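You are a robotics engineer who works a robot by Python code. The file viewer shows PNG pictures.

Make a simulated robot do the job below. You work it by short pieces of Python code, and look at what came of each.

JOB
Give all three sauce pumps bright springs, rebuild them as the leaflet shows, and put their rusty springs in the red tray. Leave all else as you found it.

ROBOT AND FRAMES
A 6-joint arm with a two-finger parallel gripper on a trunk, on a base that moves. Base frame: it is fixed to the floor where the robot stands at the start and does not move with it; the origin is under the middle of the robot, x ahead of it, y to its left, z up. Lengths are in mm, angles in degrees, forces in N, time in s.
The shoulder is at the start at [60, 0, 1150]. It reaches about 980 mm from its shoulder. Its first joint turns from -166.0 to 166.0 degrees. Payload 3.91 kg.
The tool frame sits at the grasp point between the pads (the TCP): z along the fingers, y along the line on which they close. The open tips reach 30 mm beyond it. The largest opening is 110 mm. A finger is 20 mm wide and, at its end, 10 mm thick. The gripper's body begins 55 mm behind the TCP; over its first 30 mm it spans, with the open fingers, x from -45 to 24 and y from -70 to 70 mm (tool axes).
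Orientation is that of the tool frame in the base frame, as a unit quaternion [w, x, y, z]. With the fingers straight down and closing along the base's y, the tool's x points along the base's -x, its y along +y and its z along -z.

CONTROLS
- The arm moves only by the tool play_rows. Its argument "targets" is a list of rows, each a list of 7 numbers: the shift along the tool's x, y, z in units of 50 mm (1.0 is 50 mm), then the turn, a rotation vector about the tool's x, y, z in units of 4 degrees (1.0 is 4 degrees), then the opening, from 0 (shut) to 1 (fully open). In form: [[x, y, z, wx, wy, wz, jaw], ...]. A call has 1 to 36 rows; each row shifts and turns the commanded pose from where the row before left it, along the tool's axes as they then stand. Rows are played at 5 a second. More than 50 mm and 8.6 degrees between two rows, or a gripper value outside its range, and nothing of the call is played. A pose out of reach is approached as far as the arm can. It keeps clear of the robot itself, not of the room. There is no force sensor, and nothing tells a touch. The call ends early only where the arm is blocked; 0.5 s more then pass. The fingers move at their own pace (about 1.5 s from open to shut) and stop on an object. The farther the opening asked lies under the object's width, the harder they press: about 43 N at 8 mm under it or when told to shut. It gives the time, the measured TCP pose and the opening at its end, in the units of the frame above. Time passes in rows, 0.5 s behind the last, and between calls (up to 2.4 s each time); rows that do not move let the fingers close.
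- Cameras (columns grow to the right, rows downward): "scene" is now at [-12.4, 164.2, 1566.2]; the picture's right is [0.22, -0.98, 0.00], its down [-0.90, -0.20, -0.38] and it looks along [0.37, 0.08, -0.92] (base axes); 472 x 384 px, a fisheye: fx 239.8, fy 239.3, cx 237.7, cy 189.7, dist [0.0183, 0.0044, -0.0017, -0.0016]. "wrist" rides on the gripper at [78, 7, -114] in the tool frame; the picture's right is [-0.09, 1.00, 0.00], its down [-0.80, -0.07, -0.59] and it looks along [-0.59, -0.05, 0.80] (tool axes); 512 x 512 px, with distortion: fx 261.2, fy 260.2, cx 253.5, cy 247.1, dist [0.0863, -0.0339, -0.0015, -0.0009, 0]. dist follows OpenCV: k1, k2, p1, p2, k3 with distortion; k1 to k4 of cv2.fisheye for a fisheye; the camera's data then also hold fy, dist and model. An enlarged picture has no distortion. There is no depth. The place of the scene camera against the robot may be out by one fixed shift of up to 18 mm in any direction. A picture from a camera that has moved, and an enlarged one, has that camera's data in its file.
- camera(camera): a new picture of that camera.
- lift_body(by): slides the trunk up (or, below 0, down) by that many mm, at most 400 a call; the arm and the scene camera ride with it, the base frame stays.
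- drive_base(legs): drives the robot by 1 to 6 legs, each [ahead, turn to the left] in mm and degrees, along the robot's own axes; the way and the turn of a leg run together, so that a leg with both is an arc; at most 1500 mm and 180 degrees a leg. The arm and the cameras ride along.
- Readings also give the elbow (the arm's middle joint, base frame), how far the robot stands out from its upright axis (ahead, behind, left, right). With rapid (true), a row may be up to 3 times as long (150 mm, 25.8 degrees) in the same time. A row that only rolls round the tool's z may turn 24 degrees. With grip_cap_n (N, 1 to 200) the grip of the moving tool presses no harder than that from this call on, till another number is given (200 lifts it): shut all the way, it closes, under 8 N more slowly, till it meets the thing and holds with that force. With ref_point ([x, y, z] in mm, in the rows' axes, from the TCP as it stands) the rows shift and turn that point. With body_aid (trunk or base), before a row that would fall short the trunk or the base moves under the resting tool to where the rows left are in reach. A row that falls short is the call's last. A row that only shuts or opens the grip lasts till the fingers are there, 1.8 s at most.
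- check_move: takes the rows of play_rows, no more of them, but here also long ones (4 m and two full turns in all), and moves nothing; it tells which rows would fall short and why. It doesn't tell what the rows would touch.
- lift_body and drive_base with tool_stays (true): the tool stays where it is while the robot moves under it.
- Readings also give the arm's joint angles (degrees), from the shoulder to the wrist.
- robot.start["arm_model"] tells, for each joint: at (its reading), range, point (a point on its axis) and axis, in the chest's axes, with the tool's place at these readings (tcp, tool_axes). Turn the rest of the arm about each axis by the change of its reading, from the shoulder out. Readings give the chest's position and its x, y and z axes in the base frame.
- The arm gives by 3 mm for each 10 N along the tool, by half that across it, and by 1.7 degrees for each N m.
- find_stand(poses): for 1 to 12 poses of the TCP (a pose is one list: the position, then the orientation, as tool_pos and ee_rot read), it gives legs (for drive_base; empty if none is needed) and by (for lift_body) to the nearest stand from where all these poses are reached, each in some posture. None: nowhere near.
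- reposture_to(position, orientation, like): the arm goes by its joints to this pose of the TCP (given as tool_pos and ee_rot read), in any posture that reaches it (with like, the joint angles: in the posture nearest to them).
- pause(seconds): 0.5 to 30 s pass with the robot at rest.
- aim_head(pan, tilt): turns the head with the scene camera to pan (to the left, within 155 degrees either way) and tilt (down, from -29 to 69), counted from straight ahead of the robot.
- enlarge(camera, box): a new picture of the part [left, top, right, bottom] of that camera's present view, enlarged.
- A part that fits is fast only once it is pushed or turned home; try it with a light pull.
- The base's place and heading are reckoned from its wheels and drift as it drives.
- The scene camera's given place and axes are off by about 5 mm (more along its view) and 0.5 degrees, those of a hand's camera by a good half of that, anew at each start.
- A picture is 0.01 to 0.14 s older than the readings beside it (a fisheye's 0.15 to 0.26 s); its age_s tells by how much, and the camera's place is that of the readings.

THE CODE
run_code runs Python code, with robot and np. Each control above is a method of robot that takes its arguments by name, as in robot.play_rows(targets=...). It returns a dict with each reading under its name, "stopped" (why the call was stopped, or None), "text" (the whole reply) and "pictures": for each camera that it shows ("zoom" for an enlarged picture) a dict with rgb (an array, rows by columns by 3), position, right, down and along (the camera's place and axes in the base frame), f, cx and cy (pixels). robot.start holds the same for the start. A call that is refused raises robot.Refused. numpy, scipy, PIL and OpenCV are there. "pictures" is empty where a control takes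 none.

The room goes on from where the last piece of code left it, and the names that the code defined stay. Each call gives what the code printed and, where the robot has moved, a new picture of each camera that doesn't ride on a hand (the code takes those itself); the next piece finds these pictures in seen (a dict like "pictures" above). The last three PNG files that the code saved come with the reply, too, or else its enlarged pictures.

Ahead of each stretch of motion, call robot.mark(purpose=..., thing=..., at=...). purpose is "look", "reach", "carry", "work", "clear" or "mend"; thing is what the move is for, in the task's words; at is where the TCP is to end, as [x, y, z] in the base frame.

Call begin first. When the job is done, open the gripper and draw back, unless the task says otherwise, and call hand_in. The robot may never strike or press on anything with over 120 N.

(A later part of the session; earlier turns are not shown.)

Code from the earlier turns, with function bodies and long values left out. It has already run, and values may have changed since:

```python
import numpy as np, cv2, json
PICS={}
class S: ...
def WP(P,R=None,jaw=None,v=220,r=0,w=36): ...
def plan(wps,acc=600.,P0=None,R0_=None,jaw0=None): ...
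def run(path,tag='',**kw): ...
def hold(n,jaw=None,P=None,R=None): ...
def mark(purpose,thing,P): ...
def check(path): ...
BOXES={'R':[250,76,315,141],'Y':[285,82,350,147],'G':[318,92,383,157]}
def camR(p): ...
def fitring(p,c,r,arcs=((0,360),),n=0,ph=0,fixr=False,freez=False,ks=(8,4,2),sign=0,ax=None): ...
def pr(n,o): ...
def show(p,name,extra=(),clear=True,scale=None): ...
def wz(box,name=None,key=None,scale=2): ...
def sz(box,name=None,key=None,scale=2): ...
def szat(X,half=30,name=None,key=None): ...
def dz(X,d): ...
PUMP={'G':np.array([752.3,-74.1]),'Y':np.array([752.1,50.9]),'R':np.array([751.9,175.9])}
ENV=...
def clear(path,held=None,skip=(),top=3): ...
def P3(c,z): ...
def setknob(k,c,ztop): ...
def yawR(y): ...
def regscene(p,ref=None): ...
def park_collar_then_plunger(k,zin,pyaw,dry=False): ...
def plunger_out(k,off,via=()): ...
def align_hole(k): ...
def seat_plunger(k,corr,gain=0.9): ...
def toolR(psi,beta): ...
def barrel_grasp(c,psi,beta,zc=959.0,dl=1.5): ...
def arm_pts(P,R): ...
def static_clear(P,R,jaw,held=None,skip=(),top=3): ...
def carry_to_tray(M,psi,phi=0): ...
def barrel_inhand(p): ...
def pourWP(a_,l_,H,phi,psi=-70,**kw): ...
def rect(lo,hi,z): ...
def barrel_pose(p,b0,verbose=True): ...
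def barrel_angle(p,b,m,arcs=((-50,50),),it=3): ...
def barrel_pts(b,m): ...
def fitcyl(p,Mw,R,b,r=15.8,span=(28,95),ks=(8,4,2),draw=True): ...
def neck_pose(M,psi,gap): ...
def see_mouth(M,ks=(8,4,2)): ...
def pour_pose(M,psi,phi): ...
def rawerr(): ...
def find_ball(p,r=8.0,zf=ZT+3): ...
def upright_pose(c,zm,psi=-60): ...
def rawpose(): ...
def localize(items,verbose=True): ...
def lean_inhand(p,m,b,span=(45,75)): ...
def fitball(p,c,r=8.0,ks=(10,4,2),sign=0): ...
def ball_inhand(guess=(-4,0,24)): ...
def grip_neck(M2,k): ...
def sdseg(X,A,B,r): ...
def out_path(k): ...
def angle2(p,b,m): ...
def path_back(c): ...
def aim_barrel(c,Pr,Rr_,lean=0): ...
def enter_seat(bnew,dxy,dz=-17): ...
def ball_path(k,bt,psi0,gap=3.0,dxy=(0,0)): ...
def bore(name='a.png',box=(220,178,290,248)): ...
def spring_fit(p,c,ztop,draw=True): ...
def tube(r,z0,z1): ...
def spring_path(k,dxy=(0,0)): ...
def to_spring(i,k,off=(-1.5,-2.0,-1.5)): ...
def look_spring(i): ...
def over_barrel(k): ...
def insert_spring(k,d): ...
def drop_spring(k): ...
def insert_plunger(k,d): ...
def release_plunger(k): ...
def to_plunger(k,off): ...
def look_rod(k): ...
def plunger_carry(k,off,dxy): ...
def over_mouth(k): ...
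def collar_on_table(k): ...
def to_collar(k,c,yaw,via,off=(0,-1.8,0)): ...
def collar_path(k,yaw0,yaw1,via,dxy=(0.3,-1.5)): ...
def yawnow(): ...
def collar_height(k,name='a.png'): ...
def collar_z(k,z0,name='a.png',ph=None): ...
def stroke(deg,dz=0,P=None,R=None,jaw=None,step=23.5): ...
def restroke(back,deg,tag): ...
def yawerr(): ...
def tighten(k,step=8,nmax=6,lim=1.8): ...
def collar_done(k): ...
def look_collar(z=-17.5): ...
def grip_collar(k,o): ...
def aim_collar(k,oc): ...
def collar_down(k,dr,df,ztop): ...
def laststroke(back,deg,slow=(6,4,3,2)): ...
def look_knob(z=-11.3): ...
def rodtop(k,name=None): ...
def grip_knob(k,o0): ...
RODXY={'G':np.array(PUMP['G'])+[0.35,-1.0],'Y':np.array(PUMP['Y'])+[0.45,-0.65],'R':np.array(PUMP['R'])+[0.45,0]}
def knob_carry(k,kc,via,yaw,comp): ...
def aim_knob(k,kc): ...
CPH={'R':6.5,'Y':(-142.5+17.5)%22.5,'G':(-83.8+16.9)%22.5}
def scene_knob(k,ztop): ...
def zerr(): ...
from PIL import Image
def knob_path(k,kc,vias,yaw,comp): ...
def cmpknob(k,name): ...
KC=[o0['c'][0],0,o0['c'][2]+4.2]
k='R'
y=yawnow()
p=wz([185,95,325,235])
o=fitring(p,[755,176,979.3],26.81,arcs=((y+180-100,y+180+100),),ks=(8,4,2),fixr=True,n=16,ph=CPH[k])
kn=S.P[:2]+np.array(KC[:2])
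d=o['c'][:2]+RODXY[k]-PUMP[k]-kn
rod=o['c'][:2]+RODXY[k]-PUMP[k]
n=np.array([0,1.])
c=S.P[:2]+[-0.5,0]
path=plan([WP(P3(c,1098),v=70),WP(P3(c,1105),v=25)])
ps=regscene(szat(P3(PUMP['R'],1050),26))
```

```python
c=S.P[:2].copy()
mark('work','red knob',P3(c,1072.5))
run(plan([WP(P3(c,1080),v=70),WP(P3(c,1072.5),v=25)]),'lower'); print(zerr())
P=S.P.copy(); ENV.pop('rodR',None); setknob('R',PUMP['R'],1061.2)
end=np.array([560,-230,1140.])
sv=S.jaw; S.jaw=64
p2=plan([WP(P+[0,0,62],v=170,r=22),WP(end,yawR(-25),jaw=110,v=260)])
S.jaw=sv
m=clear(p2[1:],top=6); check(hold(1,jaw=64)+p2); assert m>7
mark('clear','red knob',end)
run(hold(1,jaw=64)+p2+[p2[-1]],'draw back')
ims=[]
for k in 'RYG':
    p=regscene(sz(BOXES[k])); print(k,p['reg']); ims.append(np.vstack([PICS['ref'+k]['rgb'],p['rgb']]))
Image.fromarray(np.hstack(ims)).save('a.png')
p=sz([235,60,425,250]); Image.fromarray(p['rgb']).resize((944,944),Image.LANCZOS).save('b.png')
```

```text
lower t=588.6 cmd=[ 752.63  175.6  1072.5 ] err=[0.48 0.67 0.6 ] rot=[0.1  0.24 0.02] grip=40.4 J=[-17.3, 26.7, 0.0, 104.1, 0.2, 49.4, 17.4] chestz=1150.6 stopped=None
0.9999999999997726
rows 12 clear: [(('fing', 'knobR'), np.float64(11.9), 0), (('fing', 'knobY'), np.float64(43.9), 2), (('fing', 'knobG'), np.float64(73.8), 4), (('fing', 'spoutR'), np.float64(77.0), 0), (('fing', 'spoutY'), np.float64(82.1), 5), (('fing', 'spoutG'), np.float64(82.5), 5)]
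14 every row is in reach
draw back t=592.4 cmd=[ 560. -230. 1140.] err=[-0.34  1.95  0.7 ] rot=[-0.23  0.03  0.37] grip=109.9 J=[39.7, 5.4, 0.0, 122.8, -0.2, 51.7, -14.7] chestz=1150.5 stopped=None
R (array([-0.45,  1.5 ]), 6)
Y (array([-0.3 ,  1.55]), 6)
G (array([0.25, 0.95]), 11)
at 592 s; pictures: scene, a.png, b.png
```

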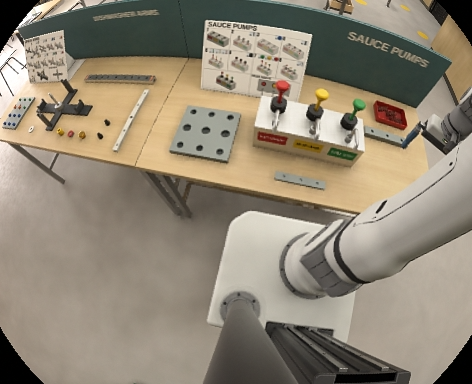

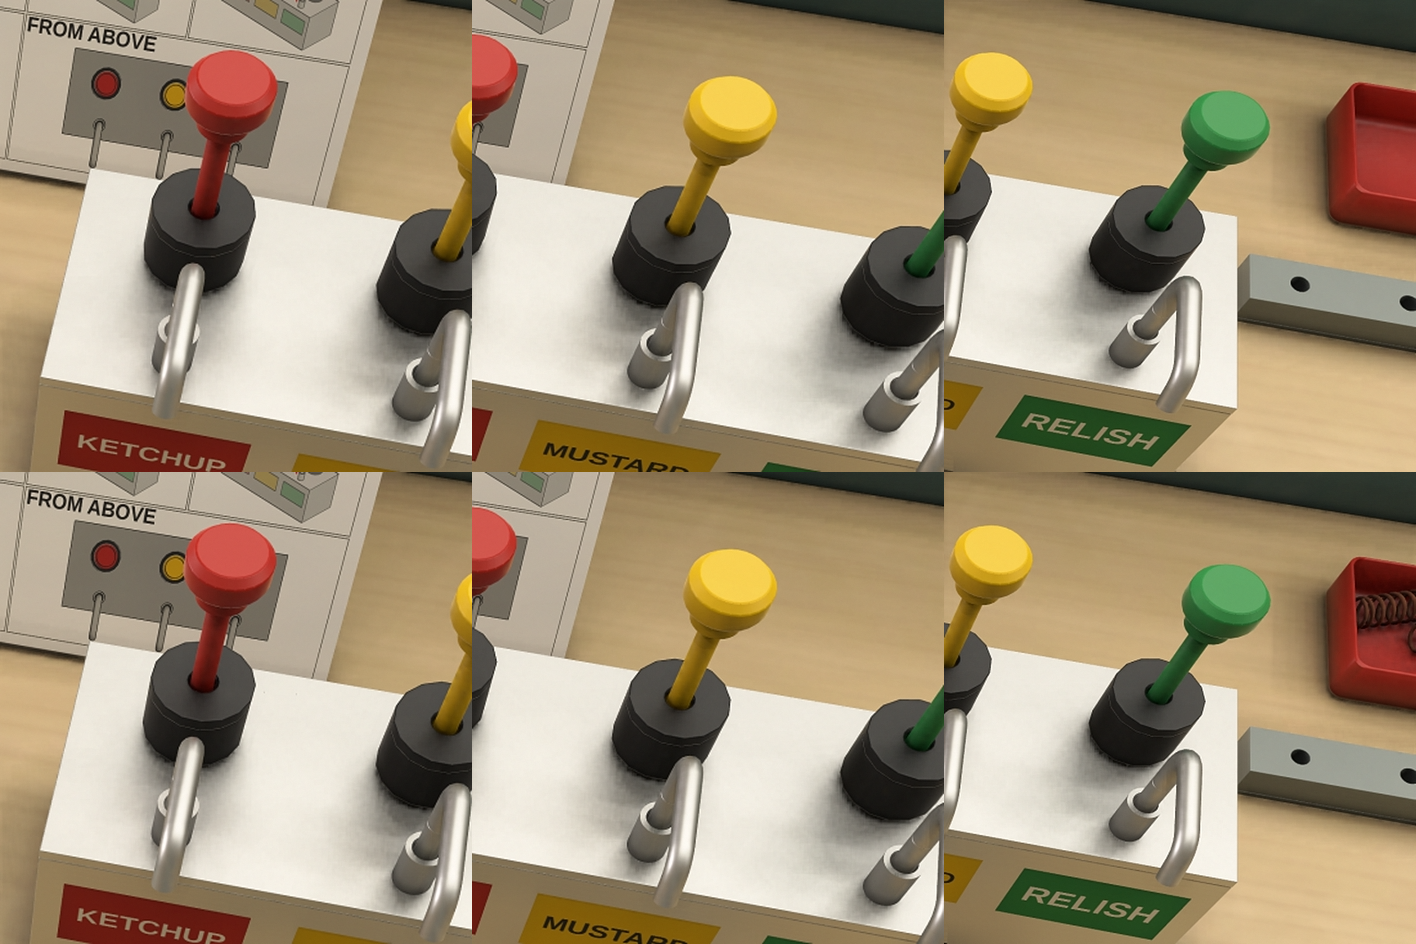

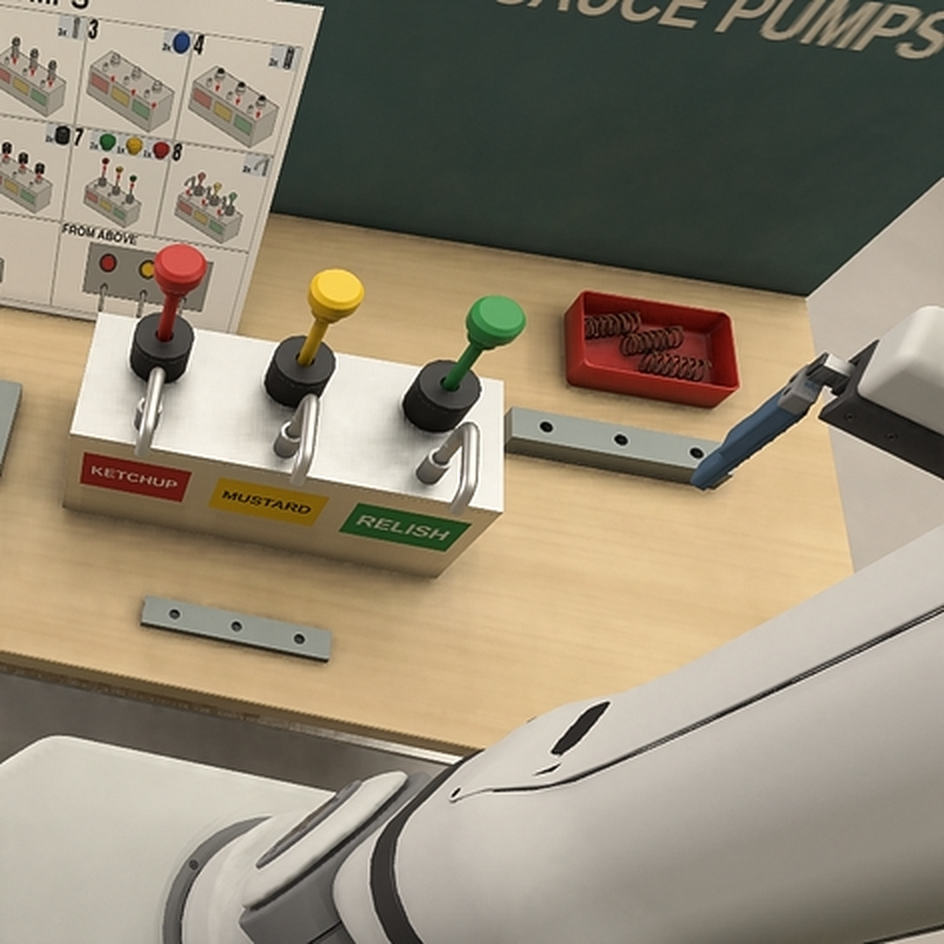

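```python
print(list(PICS.keys()))
now=robot.camera(camera='scene')['pictures']['scene']; st=robot.start['pictures']['scene']
print(st['position'],now['position'],st['along'],now['along'])
Image.fromarray(np.hstack([st['rgb'],now['rgb']])).resize((1888,768),Image.LANCZOS).save('a.png')
p=szat([900,-250,840],24) if False else sz([366,90,416,140]); Image.fromarray(p['rgb']).resize((800,800),Image.LANCZOS).save('b.png')
```

```text
['w0a', 'w0b', 's0plate', 's0red', 's0green', 's0tray', 's0strip', 's0leaf', 's1leaf', 's1box', 's1tray', 'w1strip', 'w1blk', 'w1box', 'refR', 'refY', 'refG', 's1plate', 'w2full', 'w2knob', 's2hand', 'w2fL', 'w2fR', 'w2Y', 'w2blk', 'w2cor', 'knobG_grip', 'colG_grip', 's_barrelG0', 's_barrelG', 'rodG_open', 'plG_up', 's_plG_up', 'w_intoG', 'plG_hole', 'w3plate', 's_plG_hole', 'knobR_grip', 'knobR_parked', 'colR_parked', 'rodR_open', 'plR_hole', 'knobY_grip', 'knobY_parked', 'colY_parked', 'rodY_open', 'plY_hole', 'barR_open', 's_barR_open', 'barR_grip', 'barR_up', 's_barR_up', 'barR_piv', 'tray_piv', 's_traymoved', 'barR_hang', 'tray_over', 'tray_back', 'barR_back', 's_barR_back', 'ballR', 'ballY', 'ballG', 'springs', 'springgrip', 'sprR']
[ -12.4  164.2 1566.2] [ 212.8  152.3 1566.4] [ 0.37  0.08 -0.92] [ 0.38  0.02 -0.92]
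at 592 s; pictures: a.png, b.png
```

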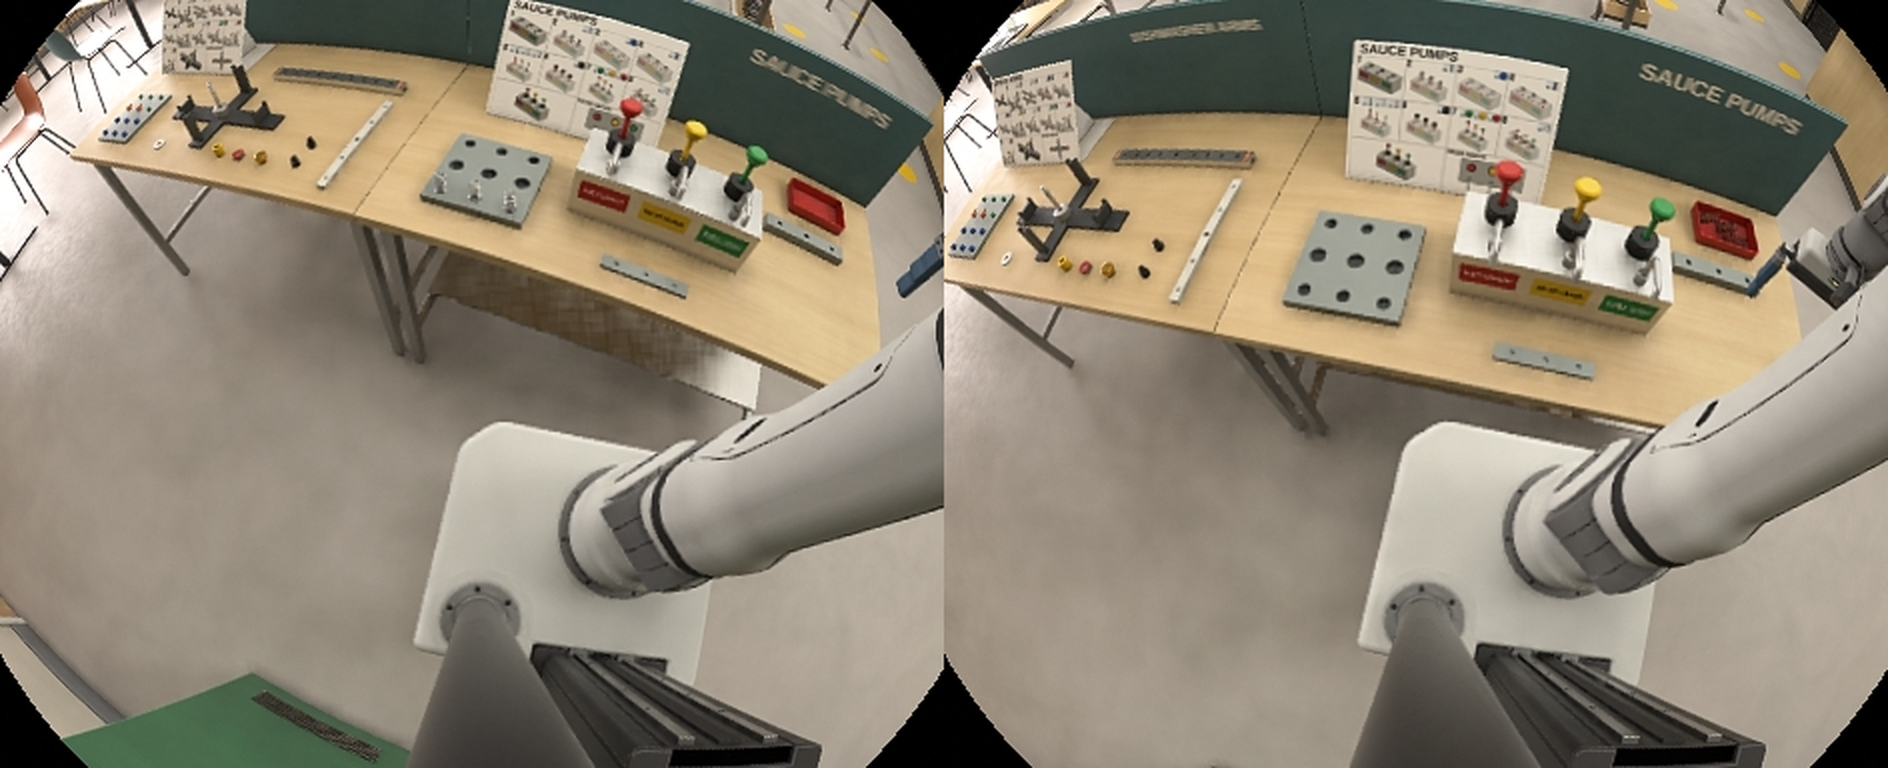

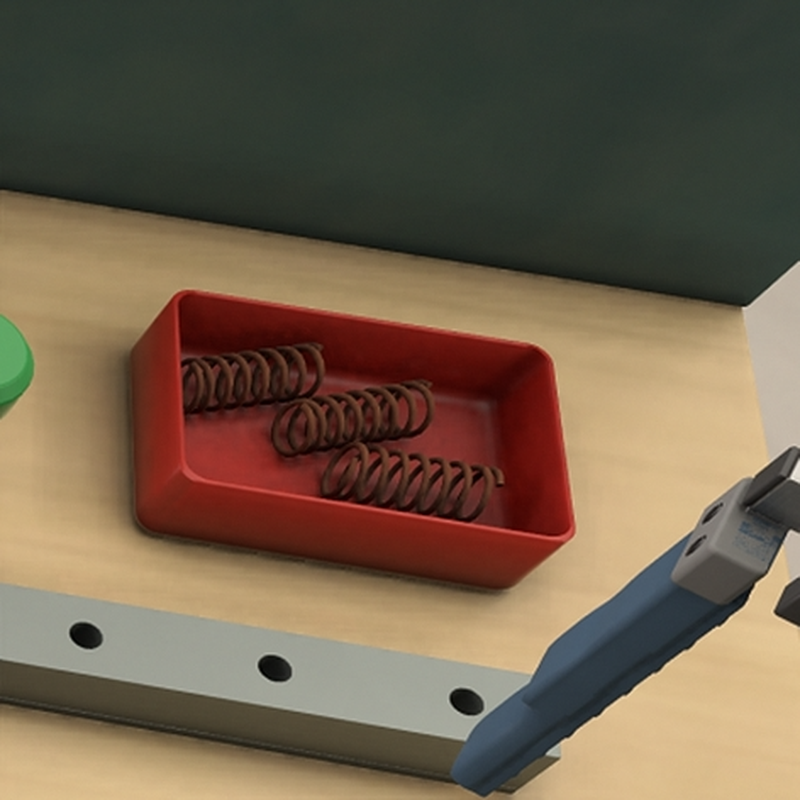

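Request:
hand_in()

```text
Handed in.
```

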